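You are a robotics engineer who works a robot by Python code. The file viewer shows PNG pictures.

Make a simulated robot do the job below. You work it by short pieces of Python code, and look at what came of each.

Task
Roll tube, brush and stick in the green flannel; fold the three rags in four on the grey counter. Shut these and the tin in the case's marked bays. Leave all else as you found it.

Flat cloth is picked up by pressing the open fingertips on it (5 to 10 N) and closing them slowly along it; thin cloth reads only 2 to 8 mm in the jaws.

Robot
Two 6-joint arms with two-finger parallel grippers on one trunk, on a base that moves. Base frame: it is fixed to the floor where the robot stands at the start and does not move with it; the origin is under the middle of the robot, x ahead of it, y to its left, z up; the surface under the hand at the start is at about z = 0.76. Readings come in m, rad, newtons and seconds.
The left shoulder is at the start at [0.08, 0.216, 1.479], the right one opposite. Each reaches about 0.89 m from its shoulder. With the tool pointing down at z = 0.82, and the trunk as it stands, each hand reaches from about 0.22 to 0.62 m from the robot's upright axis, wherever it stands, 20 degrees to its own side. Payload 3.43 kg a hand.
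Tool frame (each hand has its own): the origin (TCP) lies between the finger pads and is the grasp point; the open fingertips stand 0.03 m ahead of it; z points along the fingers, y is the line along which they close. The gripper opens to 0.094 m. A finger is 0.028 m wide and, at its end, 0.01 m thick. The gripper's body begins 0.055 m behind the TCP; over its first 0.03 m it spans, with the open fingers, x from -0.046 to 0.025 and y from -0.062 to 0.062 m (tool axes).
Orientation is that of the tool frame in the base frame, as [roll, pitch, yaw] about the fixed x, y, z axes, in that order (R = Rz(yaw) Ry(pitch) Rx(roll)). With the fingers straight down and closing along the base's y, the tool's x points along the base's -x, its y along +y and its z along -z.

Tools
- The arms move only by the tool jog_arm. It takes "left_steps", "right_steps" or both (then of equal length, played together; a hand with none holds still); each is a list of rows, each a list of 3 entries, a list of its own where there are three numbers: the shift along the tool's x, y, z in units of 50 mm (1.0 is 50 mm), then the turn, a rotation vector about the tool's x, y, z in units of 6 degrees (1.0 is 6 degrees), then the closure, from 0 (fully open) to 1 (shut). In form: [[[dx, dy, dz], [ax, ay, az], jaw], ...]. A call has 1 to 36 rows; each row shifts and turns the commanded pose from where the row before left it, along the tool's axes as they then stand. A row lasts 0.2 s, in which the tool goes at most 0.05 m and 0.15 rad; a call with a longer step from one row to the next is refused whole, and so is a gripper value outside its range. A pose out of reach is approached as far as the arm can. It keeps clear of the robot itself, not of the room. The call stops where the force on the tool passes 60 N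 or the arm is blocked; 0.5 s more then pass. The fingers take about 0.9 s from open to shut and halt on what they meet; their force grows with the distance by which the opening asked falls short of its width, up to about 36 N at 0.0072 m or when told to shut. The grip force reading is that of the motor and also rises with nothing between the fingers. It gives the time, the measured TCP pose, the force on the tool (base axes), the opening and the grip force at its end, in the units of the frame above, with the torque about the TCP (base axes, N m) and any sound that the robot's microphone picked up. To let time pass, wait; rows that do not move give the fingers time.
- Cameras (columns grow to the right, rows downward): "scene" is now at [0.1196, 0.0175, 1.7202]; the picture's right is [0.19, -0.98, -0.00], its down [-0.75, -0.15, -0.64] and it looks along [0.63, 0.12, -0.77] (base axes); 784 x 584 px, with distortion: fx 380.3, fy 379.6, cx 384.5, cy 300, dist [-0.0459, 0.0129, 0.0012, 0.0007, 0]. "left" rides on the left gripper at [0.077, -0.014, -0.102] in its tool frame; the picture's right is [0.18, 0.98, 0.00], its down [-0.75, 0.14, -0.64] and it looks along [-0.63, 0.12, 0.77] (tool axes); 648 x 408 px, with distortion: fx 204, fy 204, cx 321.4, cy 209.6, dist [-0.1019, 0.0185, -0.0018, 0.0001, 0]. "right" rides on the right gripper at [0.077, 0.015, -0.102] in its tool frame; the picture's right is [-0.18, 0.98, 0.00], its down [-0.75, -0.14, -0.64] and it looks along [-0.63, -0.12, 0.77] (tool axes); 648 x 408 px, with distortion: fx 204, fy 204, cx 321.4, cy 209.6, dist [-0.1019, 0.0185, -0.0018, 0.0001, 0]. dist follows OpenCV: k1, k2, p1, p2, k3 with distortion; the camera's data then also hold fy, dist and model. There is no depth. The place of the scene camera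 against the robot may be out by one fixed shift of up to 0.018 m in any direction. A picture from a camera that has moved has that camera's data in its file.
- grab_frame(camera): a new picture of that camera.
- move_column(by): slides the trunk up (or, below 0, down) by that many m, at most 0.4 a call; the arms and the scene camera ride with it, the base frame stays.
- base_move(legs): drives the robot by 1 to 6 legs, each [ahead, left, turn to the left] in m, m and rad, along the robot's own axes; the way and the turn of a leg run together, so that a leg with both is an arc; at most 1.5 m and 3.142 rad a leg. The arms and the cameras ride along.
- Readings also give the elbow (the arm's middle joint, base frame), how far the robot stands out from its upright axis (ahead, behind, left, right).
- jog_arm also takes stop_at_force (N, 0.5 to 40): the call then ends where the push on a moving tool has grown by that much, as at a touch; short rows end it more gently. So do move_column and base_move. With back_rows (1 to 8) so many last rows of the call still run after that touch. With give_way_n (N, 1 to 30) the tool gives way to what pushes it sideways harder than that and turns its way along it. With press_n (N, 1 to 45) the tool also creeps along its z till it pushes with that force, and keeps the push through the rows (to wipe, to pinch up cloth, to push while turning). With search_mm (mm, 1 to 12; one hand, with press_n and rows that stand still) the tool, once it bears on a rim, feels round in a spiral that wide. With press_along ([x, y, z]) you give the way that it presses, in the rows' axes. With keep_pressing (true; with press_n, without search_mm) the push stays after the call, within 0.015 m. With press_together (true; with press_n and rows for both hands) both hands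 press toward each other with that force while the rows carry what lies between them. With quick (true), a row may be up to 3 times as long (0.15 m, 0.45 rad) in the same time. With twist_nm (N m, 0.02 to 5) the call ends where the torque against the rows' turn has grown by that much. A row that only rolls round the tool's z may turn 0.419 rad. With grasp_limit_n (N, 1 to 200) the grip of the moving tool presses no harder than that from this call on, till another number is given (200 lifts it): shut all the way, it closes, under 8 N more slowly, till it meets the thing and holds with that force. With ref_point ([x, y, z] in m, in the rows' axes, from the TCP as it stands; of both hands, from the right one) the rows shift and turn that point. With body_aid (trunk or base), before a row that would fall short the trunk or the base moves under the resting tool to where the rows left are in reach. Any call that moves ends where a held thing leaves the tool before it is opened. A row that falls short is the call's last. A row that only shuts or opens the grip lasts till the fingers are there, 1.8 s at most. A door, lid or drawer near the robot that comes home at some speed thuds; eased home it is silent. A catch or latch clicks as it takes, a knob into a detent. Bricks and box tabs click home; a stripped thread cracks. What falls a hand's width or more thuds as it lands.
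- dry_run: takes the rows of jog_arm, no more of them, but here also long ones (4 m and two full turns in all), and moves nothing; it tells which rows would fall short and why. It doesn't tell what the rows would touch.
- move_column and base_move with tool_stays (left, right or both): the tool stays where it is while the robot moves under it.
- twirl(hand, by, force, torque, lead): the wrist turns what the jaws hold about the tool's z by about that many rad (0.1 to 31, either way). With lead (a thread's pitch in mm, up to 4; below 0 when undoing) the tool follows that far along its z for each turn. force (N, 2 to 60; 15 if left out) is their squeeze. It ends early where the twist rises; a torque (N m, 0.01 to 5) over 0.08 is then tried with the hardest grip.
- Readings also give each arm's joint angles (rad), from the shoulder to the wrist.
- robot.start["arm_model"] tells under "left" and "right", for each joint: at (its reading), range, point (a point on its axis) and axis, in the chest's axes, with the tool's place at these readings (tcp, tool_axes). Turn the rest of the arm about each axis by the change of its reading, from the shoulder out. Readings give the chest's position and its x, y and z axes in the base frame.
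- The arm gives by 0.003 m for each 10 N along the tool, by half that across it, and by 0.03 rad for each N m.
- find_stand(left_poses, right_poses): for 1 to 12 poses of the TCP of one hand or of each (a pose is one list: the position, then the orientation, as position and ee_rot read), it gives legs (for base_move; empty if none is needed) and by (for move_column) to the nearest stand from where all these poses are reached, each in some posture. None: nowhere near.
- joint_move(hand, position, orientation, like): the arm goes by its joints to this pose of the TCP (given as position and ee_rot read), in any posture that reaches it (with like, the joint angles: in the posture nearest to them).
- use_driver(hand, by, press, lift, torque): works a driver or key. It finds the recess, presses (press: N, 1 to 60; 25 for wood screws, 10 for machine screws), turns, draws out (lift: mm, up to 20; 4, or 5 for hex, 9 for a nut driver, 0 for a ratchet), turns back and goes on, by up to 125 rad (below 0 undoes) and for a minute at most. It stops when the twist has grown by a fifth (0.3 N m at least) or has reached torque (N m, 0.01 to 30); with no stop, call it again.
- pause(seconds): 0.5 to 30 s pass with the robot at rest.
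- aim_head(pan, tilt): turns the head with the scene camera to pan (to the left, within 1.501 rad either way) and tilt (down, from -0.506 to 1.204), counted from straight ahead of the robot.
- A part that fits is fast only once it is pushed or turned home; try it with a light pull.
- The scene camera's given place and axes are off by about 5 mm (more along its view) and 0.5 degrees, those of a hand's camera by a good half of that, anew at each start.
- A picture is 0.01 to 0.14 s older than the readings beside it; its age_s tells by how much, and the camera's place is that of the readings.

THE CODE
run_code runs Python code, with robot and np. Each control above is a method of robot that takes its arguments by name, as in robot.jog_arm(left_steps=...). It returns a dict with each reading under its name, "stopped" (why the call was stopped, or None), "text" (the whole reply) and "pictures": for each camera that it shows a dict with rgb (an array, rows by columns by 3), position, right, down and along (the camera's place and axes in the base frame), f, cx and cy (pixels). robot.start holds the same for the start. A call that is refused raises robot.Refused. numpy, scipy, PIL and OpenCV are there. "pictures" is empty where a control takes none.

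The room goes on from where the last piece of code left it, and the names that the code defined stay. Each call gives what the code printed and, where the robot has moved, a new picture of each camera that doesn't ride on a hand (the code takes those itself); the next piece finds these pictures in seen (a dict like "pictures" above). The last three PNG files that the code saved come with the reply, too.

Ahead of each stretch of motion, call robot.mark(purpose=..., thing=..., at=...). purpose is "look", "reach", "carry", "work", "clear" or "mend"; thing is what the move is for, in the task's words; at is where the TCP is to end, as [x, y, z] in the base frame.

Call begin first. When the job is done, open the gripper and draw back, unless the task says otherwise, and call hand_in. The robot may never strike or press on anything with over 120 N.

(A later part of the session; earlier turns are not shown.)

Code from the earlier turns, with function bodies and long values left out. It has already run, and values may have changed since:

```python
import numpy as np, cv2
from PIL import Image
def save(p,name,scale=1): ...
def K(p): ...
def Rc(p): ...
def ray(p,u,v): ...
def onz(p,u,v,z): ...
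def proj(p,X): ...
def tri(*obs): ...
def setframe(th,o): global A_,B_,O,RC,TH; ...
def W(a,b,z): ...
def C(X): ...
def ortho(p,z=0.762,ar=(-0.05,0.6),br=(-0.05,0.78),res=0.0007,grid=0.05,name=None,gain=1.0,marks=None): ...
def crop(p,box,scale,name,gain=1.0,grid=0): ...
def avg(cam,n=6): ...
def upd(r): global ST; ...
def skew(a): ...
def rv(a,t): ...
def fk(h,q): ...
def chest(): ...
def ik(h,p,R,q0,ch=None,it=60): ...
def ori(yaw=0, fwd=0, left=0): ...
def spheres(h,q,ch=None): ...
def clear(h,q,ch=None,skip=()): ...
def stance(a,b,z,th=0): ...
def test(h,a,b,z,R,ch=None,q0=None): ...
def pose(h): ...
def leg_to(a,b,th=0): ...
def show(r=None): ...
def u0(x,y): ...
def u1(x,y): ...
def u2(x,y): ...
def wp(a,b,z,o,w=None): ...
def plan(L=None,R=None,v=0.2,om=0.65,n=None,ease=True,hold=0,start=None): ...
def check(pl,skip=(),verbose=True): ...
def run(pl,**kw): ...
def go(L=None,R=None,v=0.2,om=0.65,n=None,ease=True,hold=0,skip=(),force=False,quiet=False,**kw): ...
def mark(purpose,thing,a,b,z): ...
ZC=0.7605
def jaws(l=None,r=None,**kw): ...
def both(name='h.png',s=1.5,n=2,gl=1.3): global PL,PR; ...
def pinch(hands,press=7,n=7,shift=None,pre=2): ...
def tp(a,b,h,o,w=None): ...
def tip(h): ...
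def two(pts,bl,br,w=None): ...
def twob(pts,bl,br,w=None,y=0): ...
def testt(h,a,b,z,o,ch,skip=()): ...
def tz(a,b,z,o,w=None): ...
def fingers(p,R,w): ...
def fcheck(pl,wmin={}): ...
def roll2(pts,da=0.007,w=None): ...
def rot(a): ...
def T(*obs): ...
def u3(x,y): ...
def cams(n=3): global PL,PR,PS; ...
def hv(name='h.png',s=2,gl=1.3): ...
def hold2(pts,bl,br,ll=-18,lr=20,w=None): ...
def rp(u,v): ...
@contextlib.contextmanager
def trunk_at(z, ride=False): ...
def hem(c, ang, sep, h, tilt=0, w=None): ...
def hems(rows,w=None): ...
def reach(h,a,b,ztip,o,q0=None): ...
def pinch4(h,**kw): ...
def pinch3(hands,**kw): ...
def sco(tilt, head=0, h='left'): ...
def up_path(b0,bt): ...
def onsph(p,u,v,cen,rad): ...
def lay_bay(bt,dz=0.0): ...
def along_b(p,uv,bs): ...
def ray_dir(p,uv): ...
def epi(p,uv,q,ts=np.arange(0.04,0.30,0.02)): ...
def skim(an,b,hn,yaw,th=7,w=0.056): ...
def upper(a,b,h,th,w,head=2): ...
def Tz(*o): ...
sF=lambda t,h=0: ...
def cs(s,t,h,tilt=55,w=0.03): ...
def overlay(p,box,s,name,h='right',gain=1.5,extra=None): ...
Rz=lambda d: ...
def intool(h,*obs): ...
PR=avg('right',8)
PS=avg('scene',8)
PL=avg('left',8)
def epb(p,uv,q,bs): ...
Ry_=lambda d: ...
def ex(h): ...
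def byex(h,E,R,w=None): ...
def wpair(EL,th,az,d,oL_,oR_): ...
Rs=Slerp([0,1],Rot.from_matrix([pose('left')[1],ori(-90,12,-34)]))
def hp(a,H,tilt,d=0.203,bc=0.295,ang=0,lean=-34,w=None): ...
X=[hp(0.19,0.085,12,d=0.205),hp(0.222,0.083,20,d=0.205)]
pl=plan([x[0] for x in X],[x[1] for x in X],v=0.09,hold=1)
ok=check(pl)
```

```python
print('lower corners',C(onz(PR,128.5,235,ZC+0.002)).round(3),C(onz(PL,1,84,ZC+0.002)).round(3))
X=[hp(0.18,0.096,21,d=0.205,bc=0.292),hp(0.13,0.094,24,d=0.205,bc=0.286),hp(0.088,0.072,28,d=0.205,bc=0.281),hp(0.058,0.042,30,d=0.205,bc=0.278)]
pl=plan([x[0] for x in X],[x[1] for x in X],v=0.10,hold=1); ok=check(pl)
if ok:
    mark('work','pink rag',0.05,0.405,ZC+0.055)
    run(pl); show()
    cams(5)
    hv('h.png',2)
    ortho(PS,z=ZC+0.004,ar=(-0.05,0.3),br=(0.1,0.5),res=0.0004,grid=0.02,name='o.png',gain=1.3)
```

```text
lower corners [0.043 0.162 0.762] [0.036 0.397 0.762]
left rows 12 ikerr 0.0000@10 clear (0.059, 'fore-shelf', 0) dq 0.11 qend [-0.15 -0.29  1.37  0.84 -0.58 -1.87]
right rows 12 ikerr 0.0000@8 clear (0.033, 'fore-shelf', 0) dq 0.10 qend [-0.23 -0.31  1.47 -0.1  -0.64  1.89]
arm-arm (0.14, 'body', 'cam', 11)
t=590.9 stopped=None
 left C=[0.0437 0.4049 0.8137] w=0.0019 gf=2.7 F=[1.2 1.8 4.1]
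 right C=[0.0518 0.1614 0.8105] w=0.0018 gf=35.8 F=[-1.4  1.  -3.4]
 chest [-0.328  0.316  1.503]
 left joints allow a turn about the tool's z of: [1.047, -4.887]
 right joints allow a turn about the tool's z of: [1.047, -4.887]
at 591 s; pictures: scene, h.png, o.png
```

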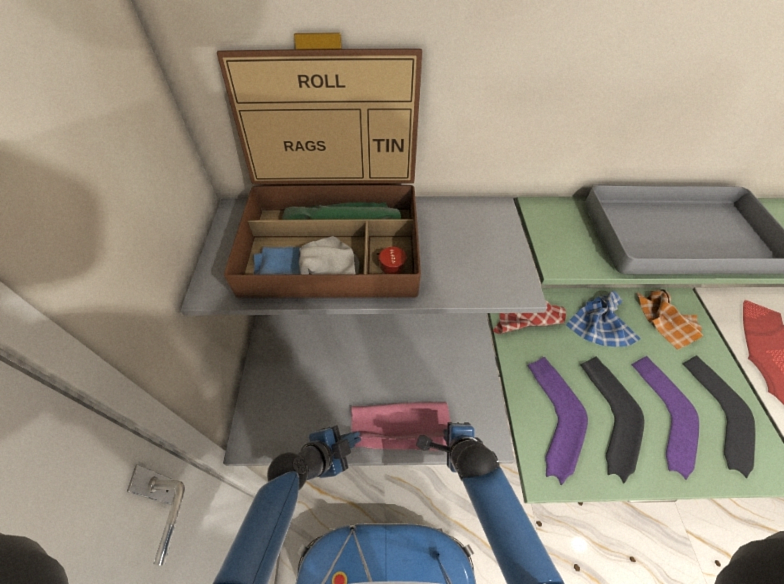

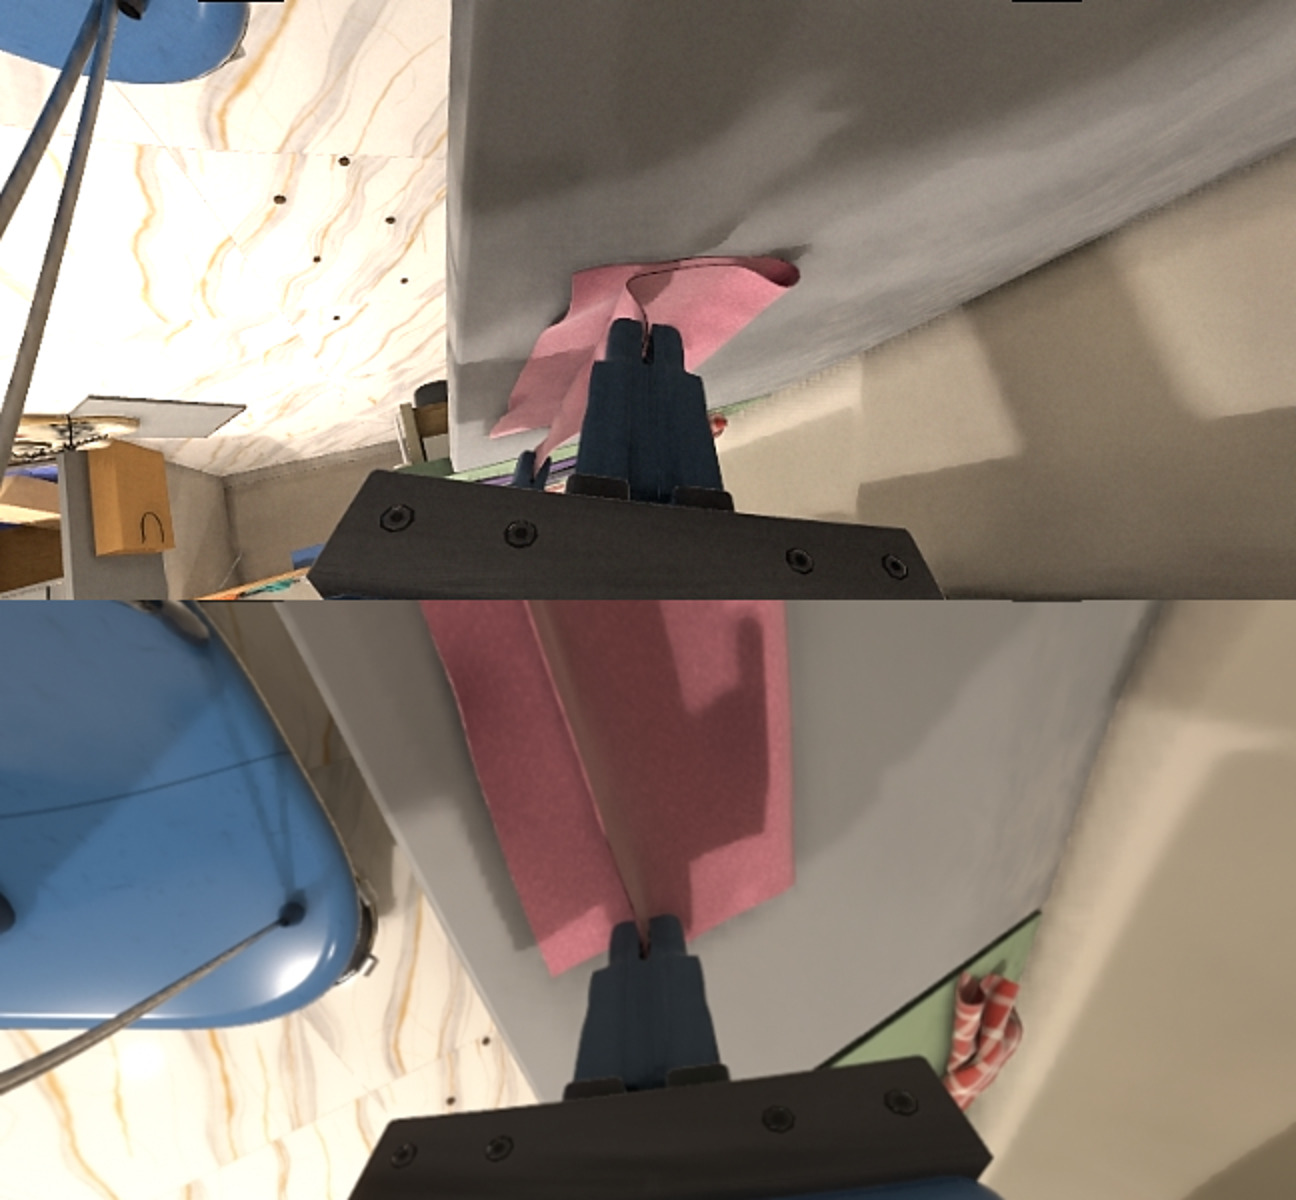

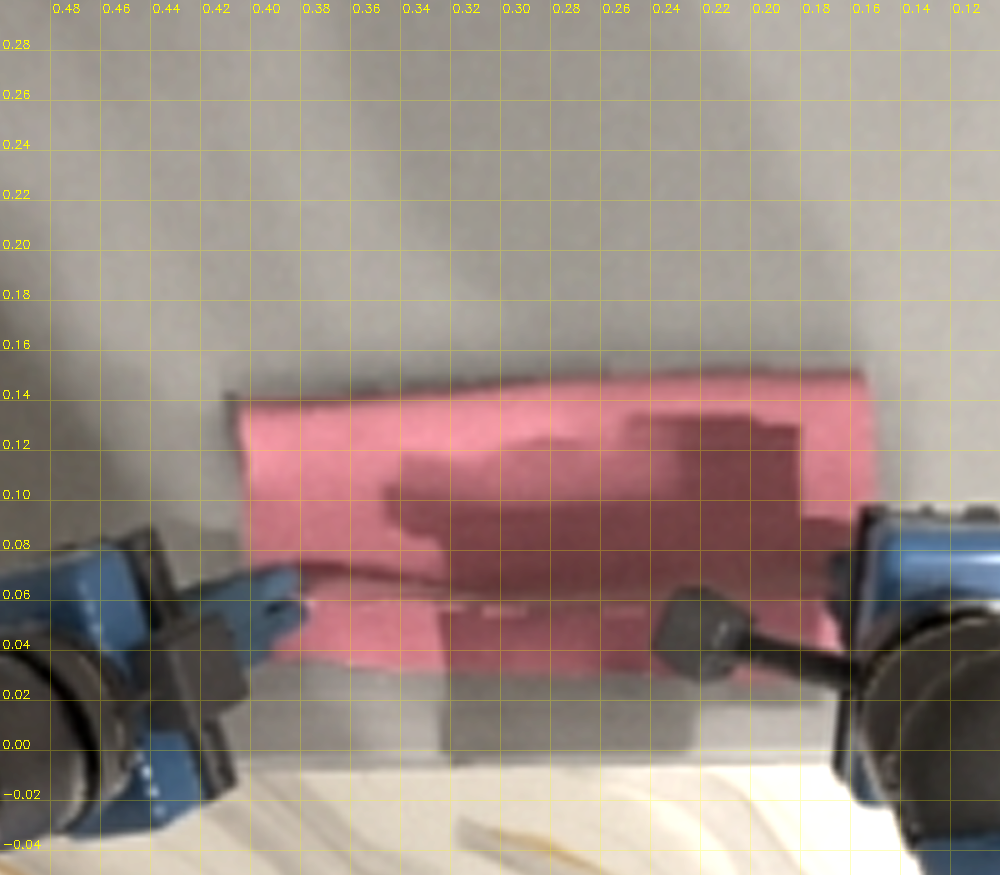

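```python
PL=avg('left',8);PR=avg('right',8)
crop(PL,(270,105,415,200),9,'c2.png',gain=1.5,grid=10)
crop(PR,(250,90,415,205),8,'c.png',gain=1.4,grid=10)
def onb(p,u,v,b):
    o,d=ray(p,u,v); X=o+d*(b-C(o)[1])/(RC.T@d)[1]; return (C(X)-[0,0,ZC]).round(4)
print(C(onz(PL,287,135.5,ZC+0.002)).round(3),C(onz(PL,400,137,ZC+0.006)).round(3))
print(C(onz(PR,277,187.5,ZC+0.002)).round(3),C(onz(PR,397,141.5,ZC+0.006)).round(3))
print(tip('left'),tip('right'))
```

```text
[0.038 0.399 0.762] [0.152 0.4   0.766]
[0.037 0.159 0.762] [0.162 0.154 0.766]
[0.0587 0.3904 0.0316] [0.0667 0.1631 0.024 ]
at 591 s; pictures: c2.png, c.png
```

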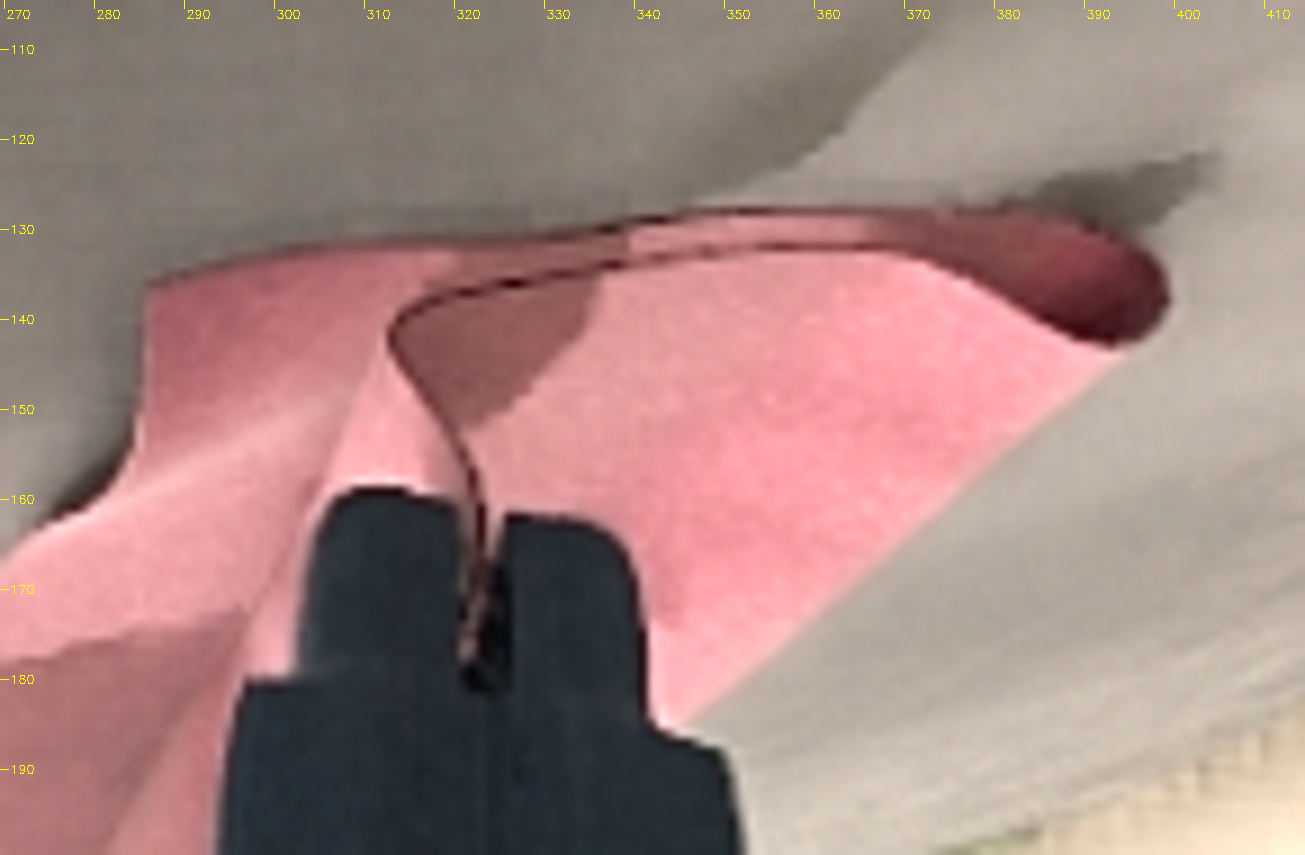

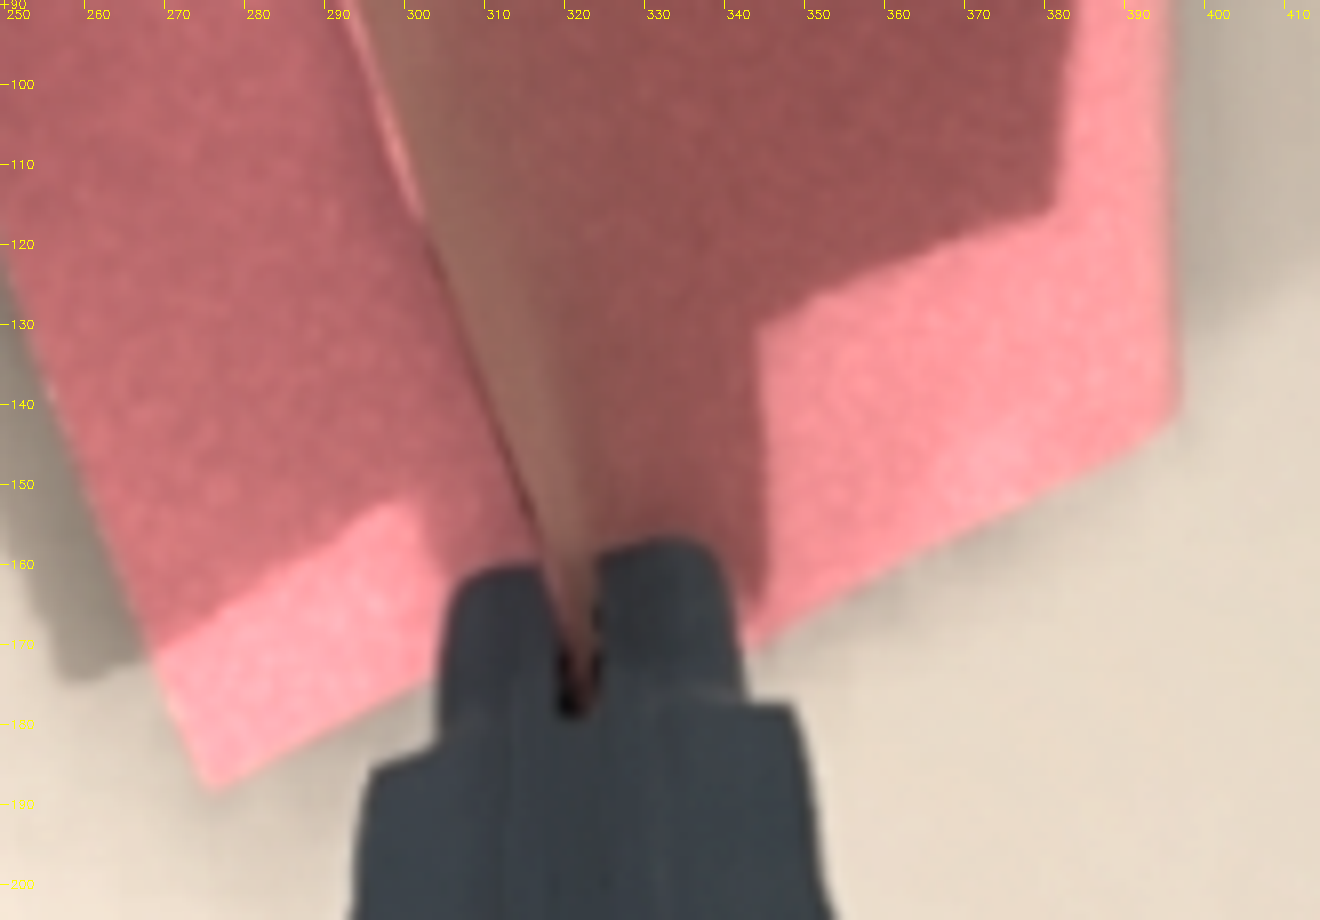

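```python
XL=byex('left',np.array([0.041,0.3805,0.033]),ori(-90,33,-34)); XR=byex('right',np.array([0.040,0.176,0.037]),ori(-90,33,4))
mark('work','pink rag',0.03,0.405,ZC+0.045)
go(L=[XL],R=[XR],v=0.06,quiet=True)
print(tip('left'),tip('right'))
cams(4)
crop(PL,(270,105,415,200),9,'c2.png',gain=1.5,grid=10)
crop(PR,(250,90,415,205),8,'c.png',gain=1.4,grid=10)
ortho(PS,z=ZC+0.004,ar=(-0.05,0.2),br=(0.1,0.5),res=0.0004,grid=0.02,name='o.png',gain=1.3)
```

```text
[0.0424 0.391  0.0227] [0.0507 0.1631 0.0192]
at 592 s; pictures: scene, c2.png, c.png, o.png
```

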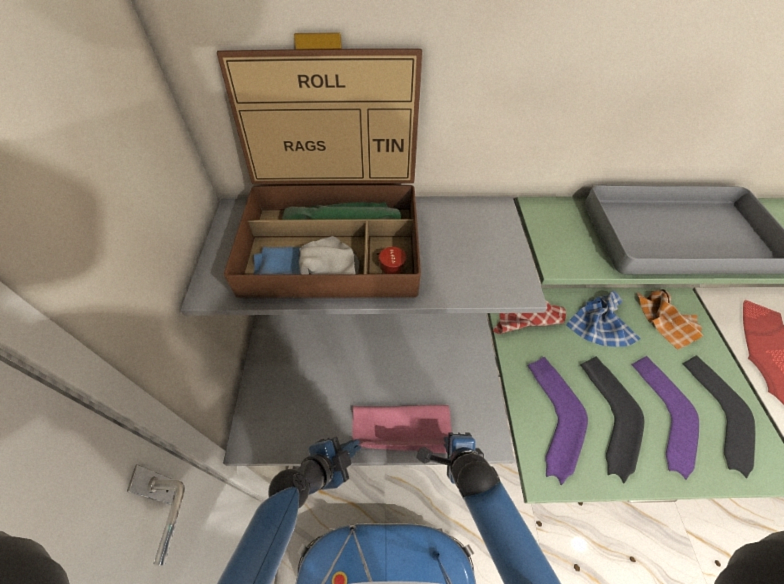

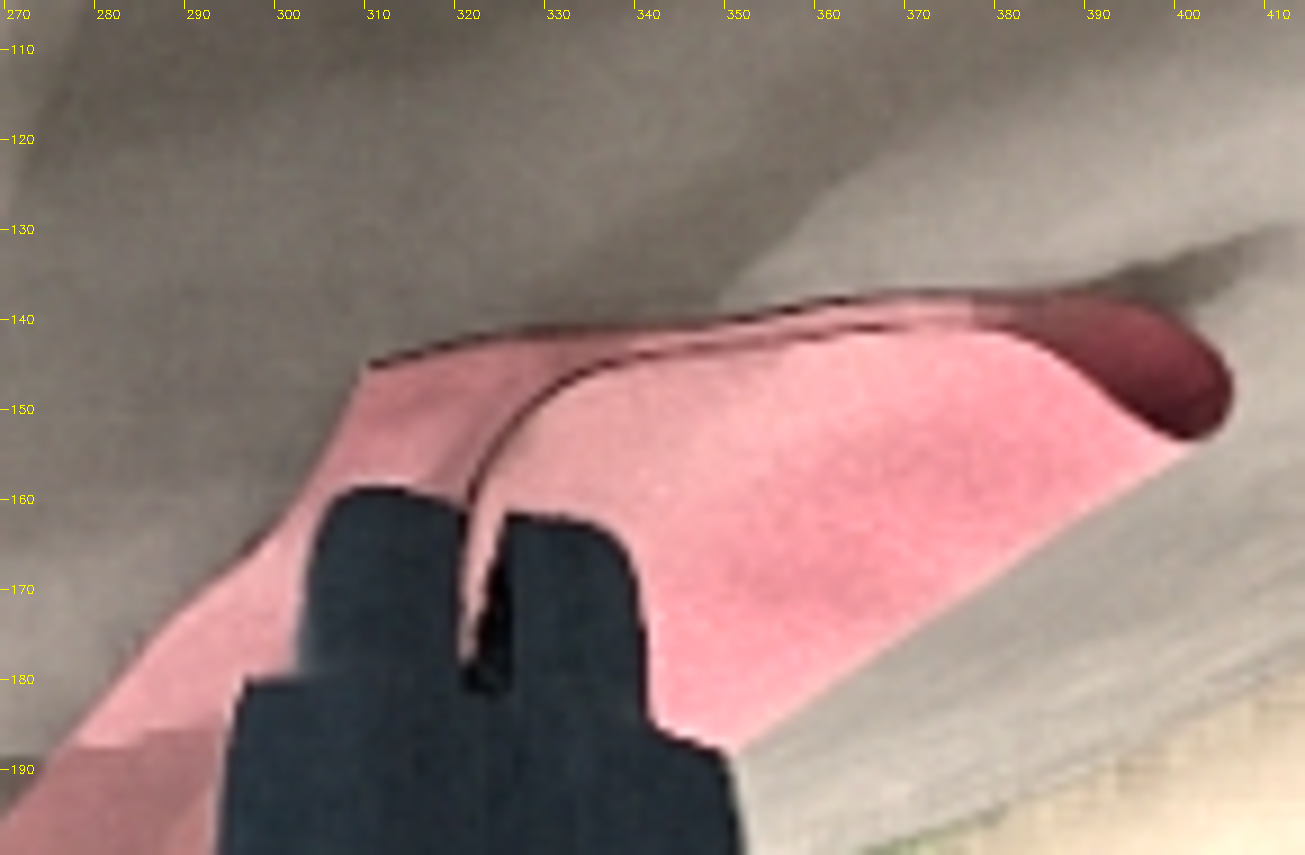

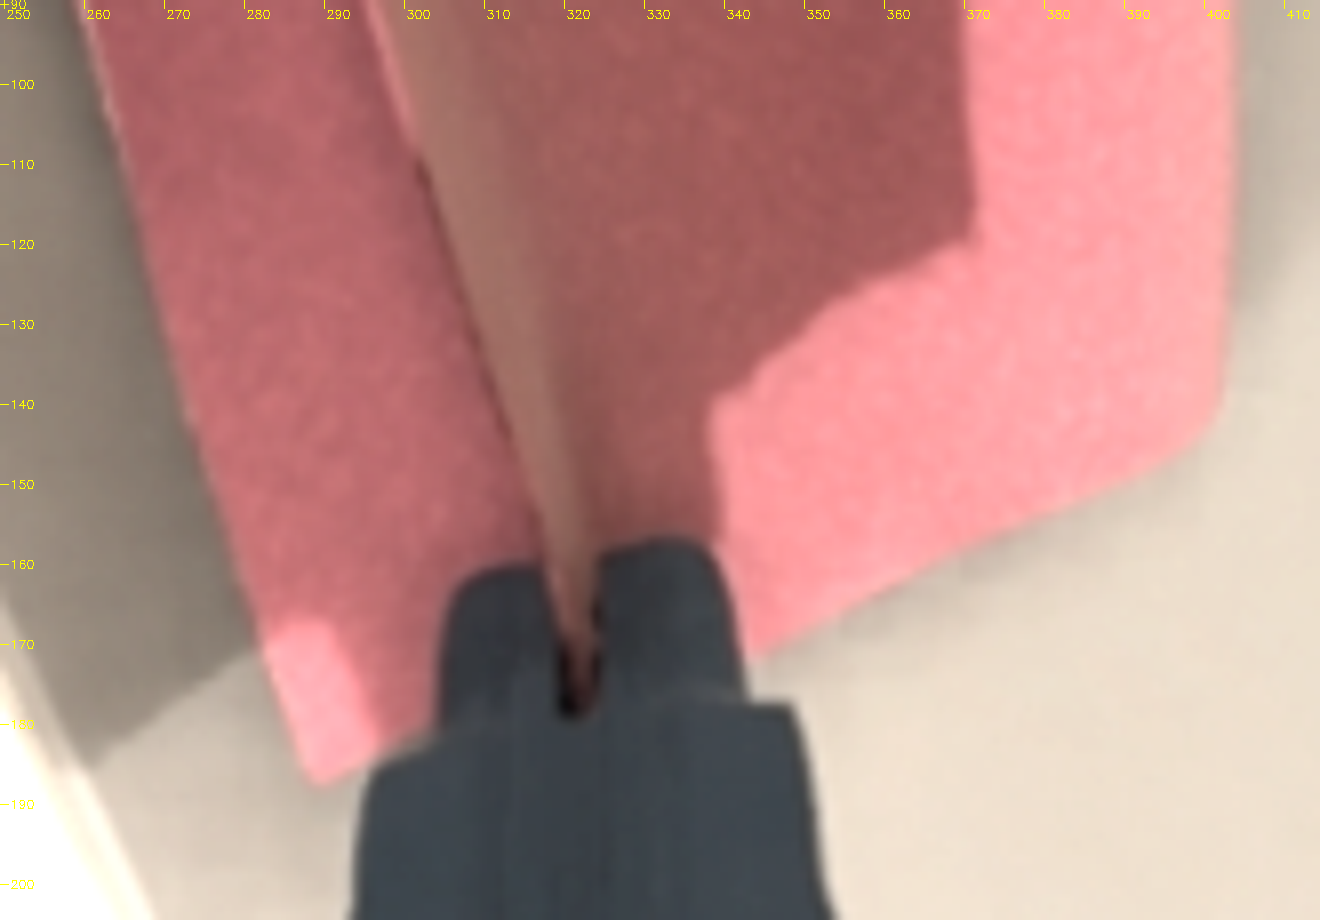

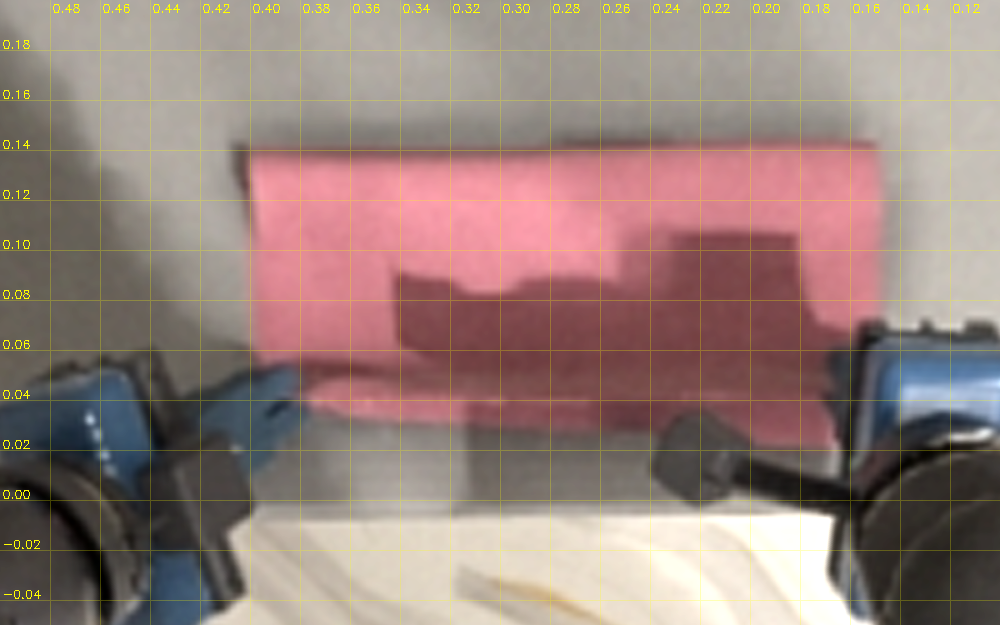

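```python
lo=[(310.5,145.5),(325,141.5),(345,141),(370,137),(393,137.5),(402,141),(406.5,148)]
up=[(406.5,148),(402,153.5),(393,150),(384,142.5),(374,140.8),(340,144),(331,147.5),(324,155),(321.5,162),(321.5,178)]
for b in (0.396,0.402):
    A1=np.array([onb(PL,*x,b) for x in lo]);A2=np.array([onb(PL,*x,b) for x in up])
    print(b,A1[:,[0,2]].round(3).tolist(),A2[:,[0,2]].round(3).tolist())
    print(np.linalg.norm(np.diff(A1,axis=0),axis=1).sum(),np.linalg.norm(np.diff(A2,axis=0),axis=1).sum())
print(C(onz(PR,289,187.5,ZC+0.002)).round(3),C(onz(PR,402.5,141,ZC+0.008)).round(3),C(onz(PR,402.5,141,ZC+0.012)).round(3))
print(T((PR,402,142),(PS,451.5,406)))
```

```text
0.396 [[0.04, -0.0], [0.054, -0.003], [0.074, -0.002], [0.105, -0.005], [0.138, -0.003], [0.15, 0.002], [0.152, 0.01]] [[0.152, 0.01], [0.14, 0.015], [0.129, 0.011], [0.121, 0.002], [0.108, -0.0], [0.068, 0.0], [0.057, 0.003], [0.048, 0.008], [0.044, 0.014], [0.039, 0.026]]
0.11925476294540414 0.1314124989152409
0.402 [[0.036, 0.003], [0.049, 0.001], [0.068, 0.001], [0.098, -0.001], [0.128, 0.001], [0.14, 0.005], [0.142, 0.013]] [[0.142, 0.013], [0.131, 0.018], [0.12, 0.013], [0.112, 0.005], [0.1, 0.003], [0.062, 0.004], [0.052, 0.006], [0.044, 0.011], [0.04, 0.016], [0.035, 0.028]]
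0.1130763730627405 0.12455035639809424
[0.029 0.158 0.762] [0.153 0.152 0.768] [0.148 0.155 0.772]
(array([0.139, 0.15 , 0.017]), [0.0076, 0.0076])
at 592 s; pictures: none, as the robot has not moved
```

```python
mark('clear','pink rag',0.01,0.42,ZC+0.08)
oL_=ori(-90,33,-34);oR_=ori(-90,33,4)
go(L=[tp(0.040,0.392,0.026,oL_,0.022)],R=[tp(0.048,0.163,0.022,oR_,0.022)],n=2,ease=False,hold=1,quiet=True)
Lw=[tp(0.018,0.405,0.045,ori(-90,31,-32),0.03),tp(0.025,0.42,0.075,ori(-62,18,-20),0.04),tp(0.07,0.41,0.06,ori(-22,5,-7),0.044),tp(0.088,0.398,0.028,ori(0,0,-3),0.044)]
Rw=[tp(0.026,0.16,0.045,oR_,0.03),tp(0.025,0.135,0.075,ori(-90,26,10),0.035),tp(0.05,0.10,0.10,ori(-90,18,18),0.035),tp(0.06,0.09,0.11,ori(-90,16,20),0.035)]
mark('reach','pink rag',0.088,0.40,ZC+0.058)
go(L=Lw,R=Rw,v=0.13,om=0.7)
cams(5)
hv('h.png',2)
ortho(PS,z=ZC+0.004,ar=(-0.05,0.2),br=(0.1,0.5),res=0.0004,grid=0.02,name='o.png',gain=1.3)
ortho(PL,z=ZC+0.003,ar=(-0.02,0.2),br=(0.2,0.48),res=0.0003,grid=0.02,name='o2.png',gain=1.4)
```

```text
left rows 14 ikerr 0.0001@3 clear (0.059, 'cam-counter', 0) dq 0.31 qend [-0.35  0.07  1.23  0.05 -1.28  0.33]
right rows 14 ikerr 0.0001@13 clear (0.074, 'body-counter', 0) dq 0.17 qend [ 0.35 -0.26  1.75  0.43 -1.36  1.21]
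arm-arm (0.138, 'body', 'cam', 0)
t=596.0 stopped=None
 left C=[0.0885 0.3993 0.819 ] w=0.0431 gf=0.1 F=[1.4 0.4 1.5]
 right C=[0.0523 0.0797 0.8981] w=0.0348 gf=0.1 F=[-0.9 -0.5 -2.3]
 chest [-0.327  0.316  1.503]
 left joints allow a turn about the tool's z of: [3.316, -2.618]
 right joints allow a turn about the tool's z of: [1.745, -4.189]
at 596 s; pictures: scene, h.png, o.png, o2.png
```

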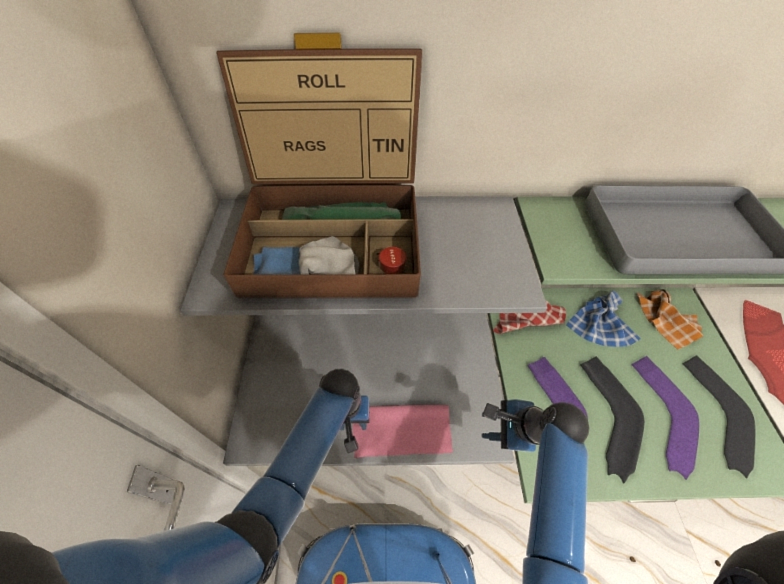

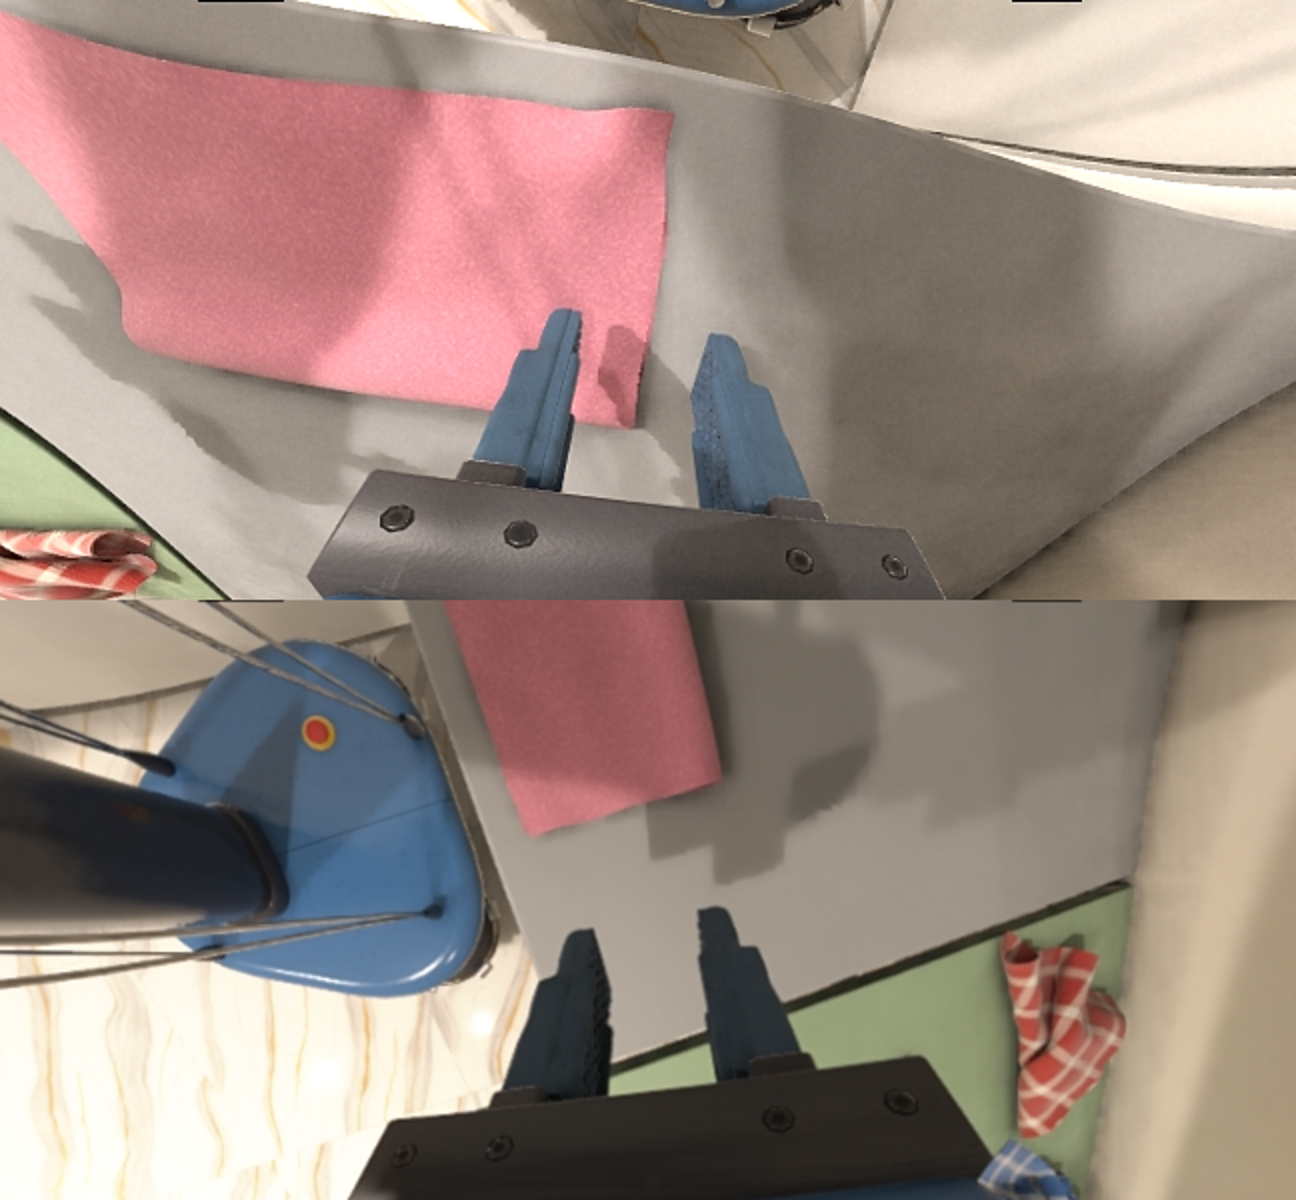

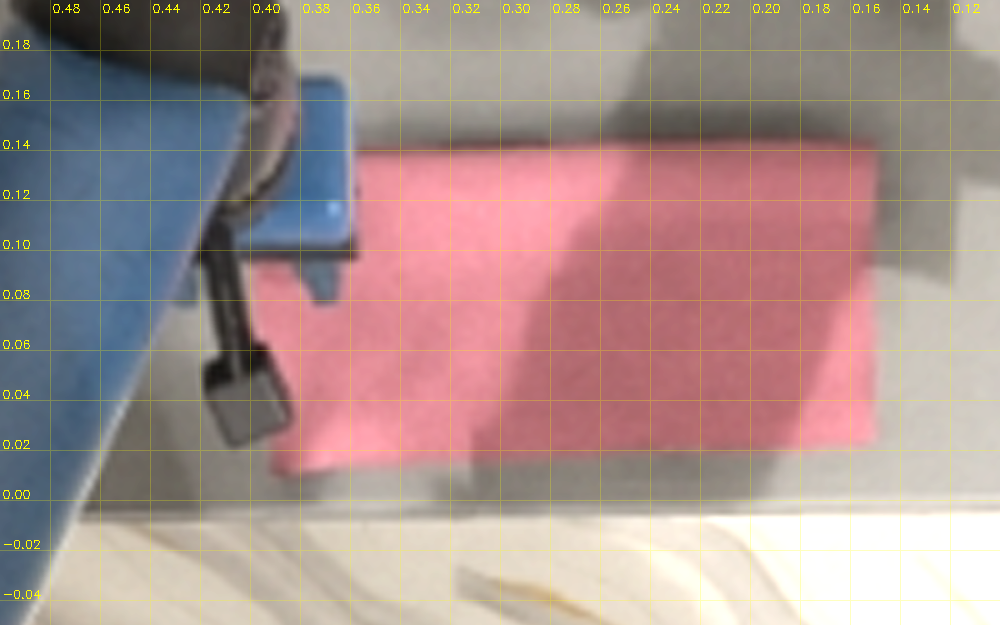

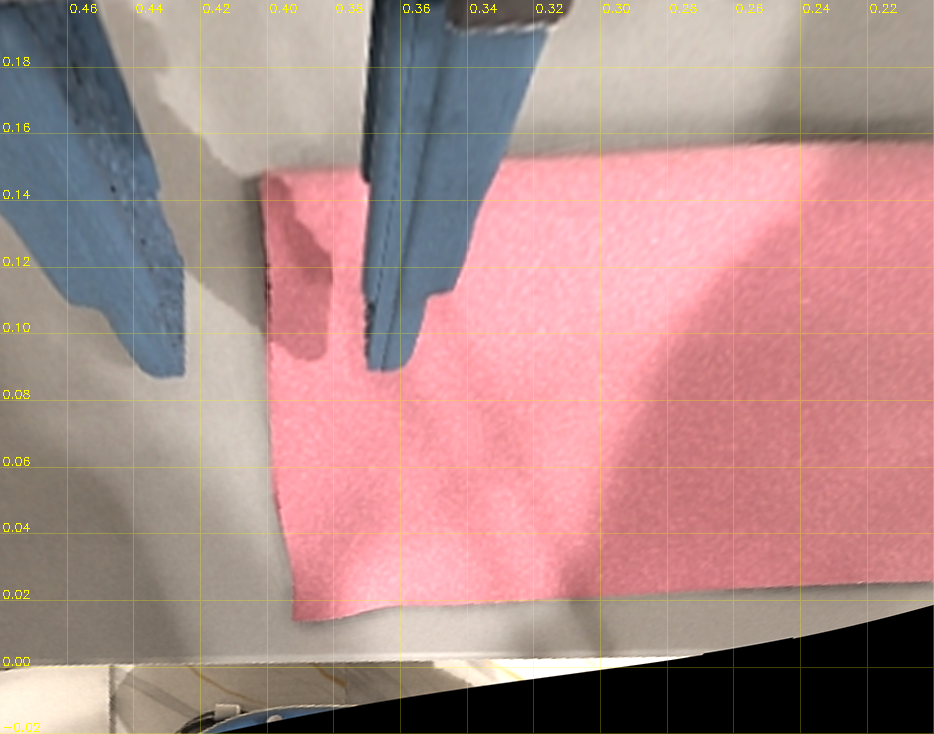

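```python
mark('reach','pink rag',0.083,0.386,ZC+0.032)
go(L=[tp(0.084,0.387,0.014,(2,0,-3),0.044),tp(0.083,0.385,0.0025,(2,0,-3),0.044)],v=0.07,quiet=True)
z=[0,0,0]
r=robot.jog_arm(left_steps=[[z,z,1-0.044/0.094]]*3,press_n=7); upd(r); show(r)
tq=np.array(r['left_ft_torque']); print(tip('left'), tq@A_, tq@B_)
PL=avg('left',4)
crop(PL,(250,110,410,260),7,'c2.png',gain=1.3,grid=10)
```

```text
t=597.8 stopped=None
 left C=[0.0827 0.3864 0.7918] w=0.0431 gf=0.1 F=[0.5 1.3 6.8]
 right C=[0.0514 0.0798 0.8982] w=0.0348 gf=0.0 F=[-1.  -0.4 -2.2]
 chest [-0.329  0.316  1.503]
 left joints allow a turn about the tool's z of: [3.316, -2.618]
[0.0827 0.3849 0.0013] 0.04304360849867167 0.20771915599533203
at 598 s; pictures: scene, c2.png
```

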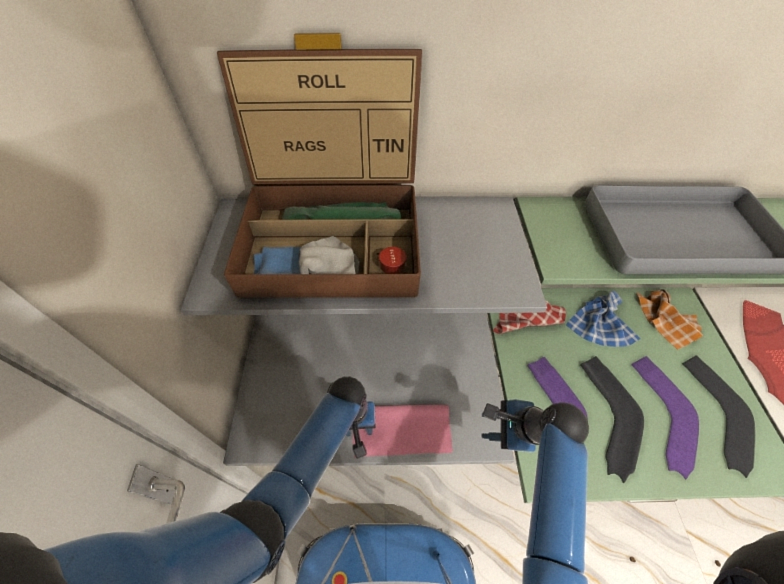

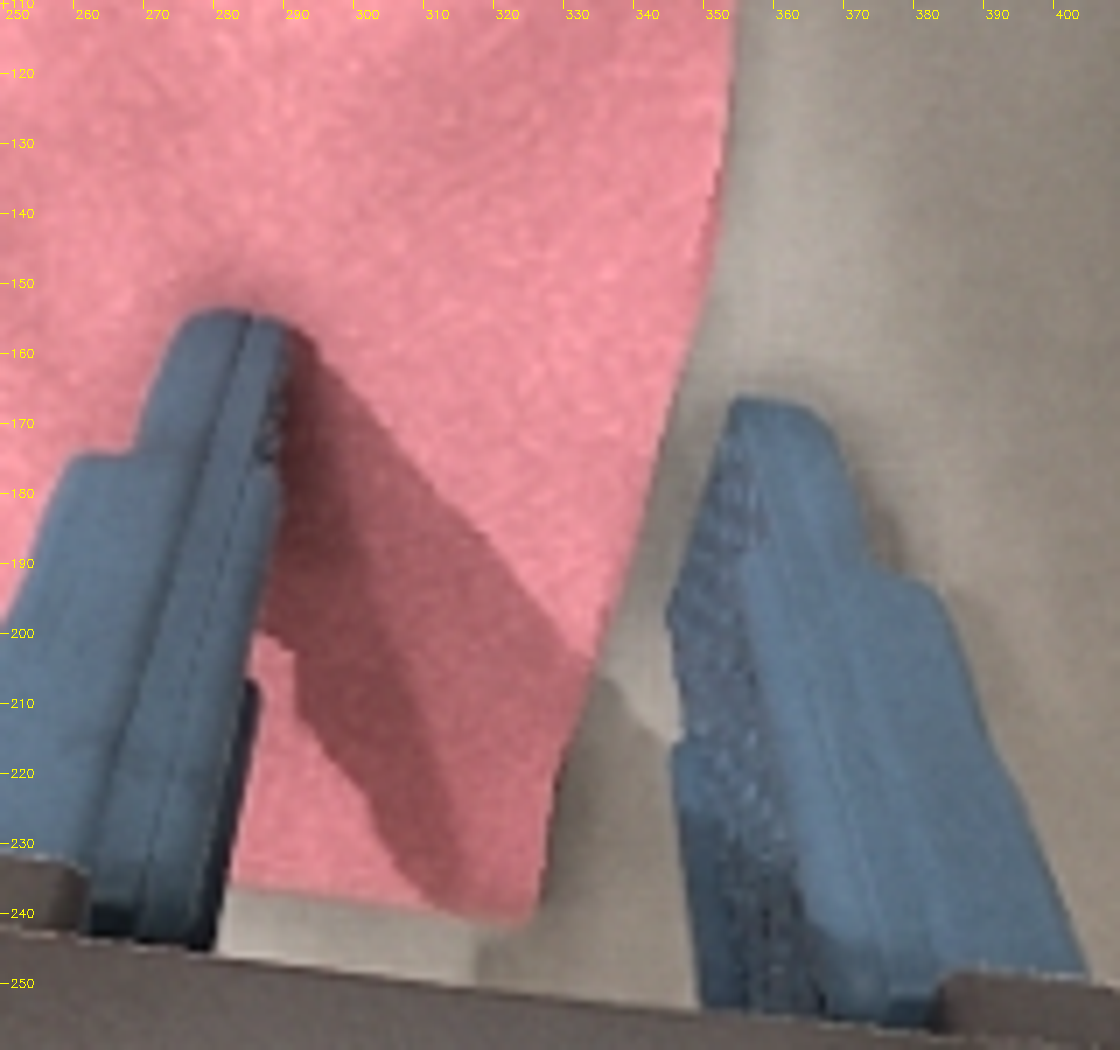

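```python
mark('work','pink rag',0.083,0.366,ZC+0.031)
r=pinch4('left',press=8,n=5,pre=2,wend=0.016,dy=-0.5)
PL=avg('left',4);PR=avg('right',4)
crop(PL,(230,60,410,260),6,'c2.png',gain=1.3,grid=10)
print(tip('left'))
```

```text
t=599.8 stopped=None
 left C=[0.0845 0.3672 0.7915] w=0.0069 gf=6.1 F=[-1.6  6.1  7. ]
 right C=[0.0519 0.0798 0.8981] w=0.0348 gf=0.1 F=[-1.4 -1.3 -4.6]
 chest [-0.328  0.316  1.503]
 left joints allow a turn about the tool's z of: [3.316, -2.443]
[0.0845 0.3654 0.0011]
at 600 s; pictures: scene, c2.png
```

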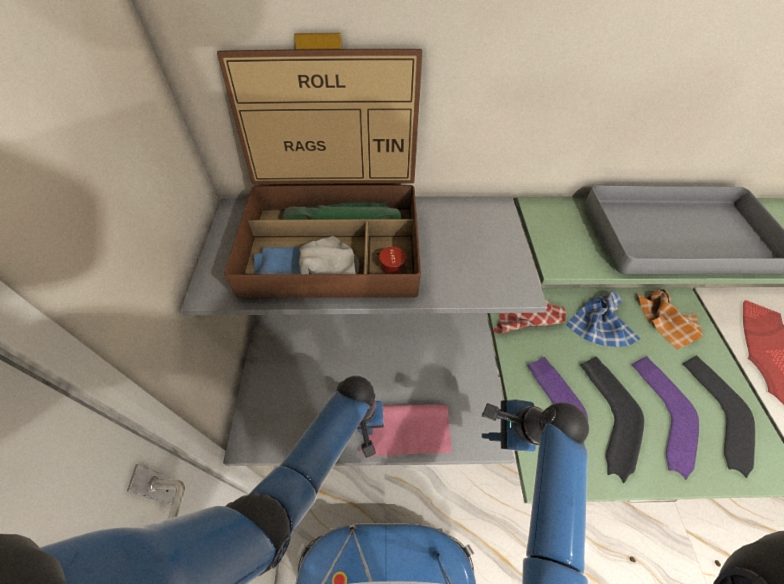

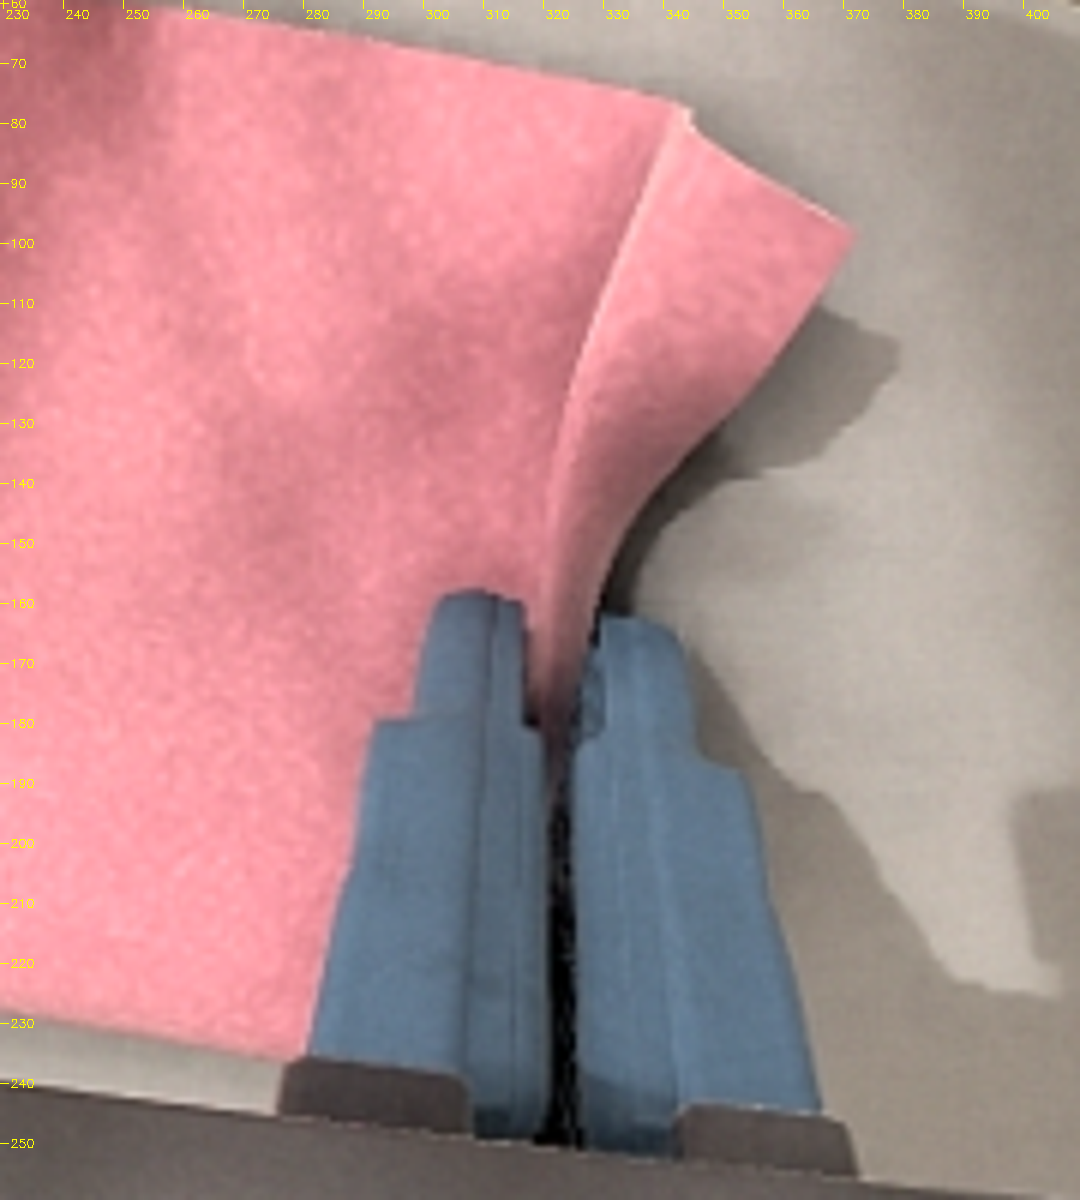

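```python
r=upd(robot.pause(seconds=0.5)); show(); print(r['text'])
```

```text
t=600.5 stopped=None
 left C=[0.0844 0.3673 0.7915] w=0.0069 gf=6.2 F=[-1.5  5.9  6.9]
 right C=[0.0518 0.08   0.8981] w=0.0348 gf=0.0 F=[-1.5 -1.3 -4.5]
 chest [-0.328  0.316  1.503]
clock: 600.5
left_position: [0.6252, 0.0577, 0.7915]
left_ee_rot: [-3.084, -0.005, 2.604]
left_ft_force: [2.0, 5.7, 6.9]
left_mean force: [1.99, 5.74, 6.91]
left_ft_torque: [-0.51, 0.2, 0.09]
left_gripper_width: 0.0069
left_grip_force: 6.2
left_joint angles: [-0.433, 0.136, 0.0, 1.052, 0.058, -1.168, 0.452]
left_elbow: [0.483, 0.305, 1.1489]
right_position: [0.4402, -0.1646, 0.8981]
right_ee_rot: [2.862, -0.346, 0.991]
right_ft_force: [-2.0, -0.3, -4.5]
right_mean force: [-1.93, -0.3, -4.54]
right_ft_torque: [0.06, -0.3, -0.02]
right_gripper_width: 0.0348
right_grip_force: 0.0
right_joint angles: [0.351, -0.257, 0.0, 1.756, 0.422, -1.358, 1.211]
right_elbow: [0.168, 0.062, 1.143]
trunk travel left (down, up): [-0.835, 0.005]
robot x, y, heading: [0.2553, 0.2415, -0.581]
stands out: [0.46, 0.4, 0.32, 0.37]
chest position: [0.2524, 0.2417, 1.5027]
chest axes: [[0.8372, -0.5469, 0.0004], [0.5469, 0.8372, -0.0001], [-0.0003, 0.0003, 1.0]]
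head pan, tilt: [-0.002, 0.951]
at 600 s; pictures: scene
```

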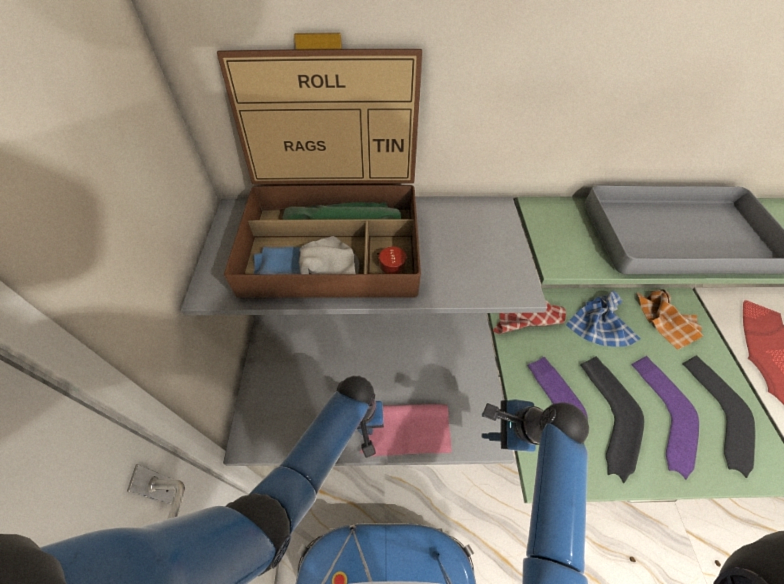

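```python
jaws(l=0.0); show()
PL=avg('left',4)
crop(PL,(230,60,410,260),6,'c2.png',gain=1.3,grid=10)
```

```text
t=600.8 stopped=None
 left C=[0.0845 0.3672 0.7915] w=0.0069 gf=5.7 F=[-1.5  5.9  6.9]
 right C=[0.0518 0.08   0.8982] w=0.0348 gf=0.1 F=[-1.4 -1.3 -4.5]
 chest [-0.328  0.317  1.503]
 left joints allow a turn about the tool's z of: [3.316, -2.443]
at 601 s; pictures: scene, c2.png
```

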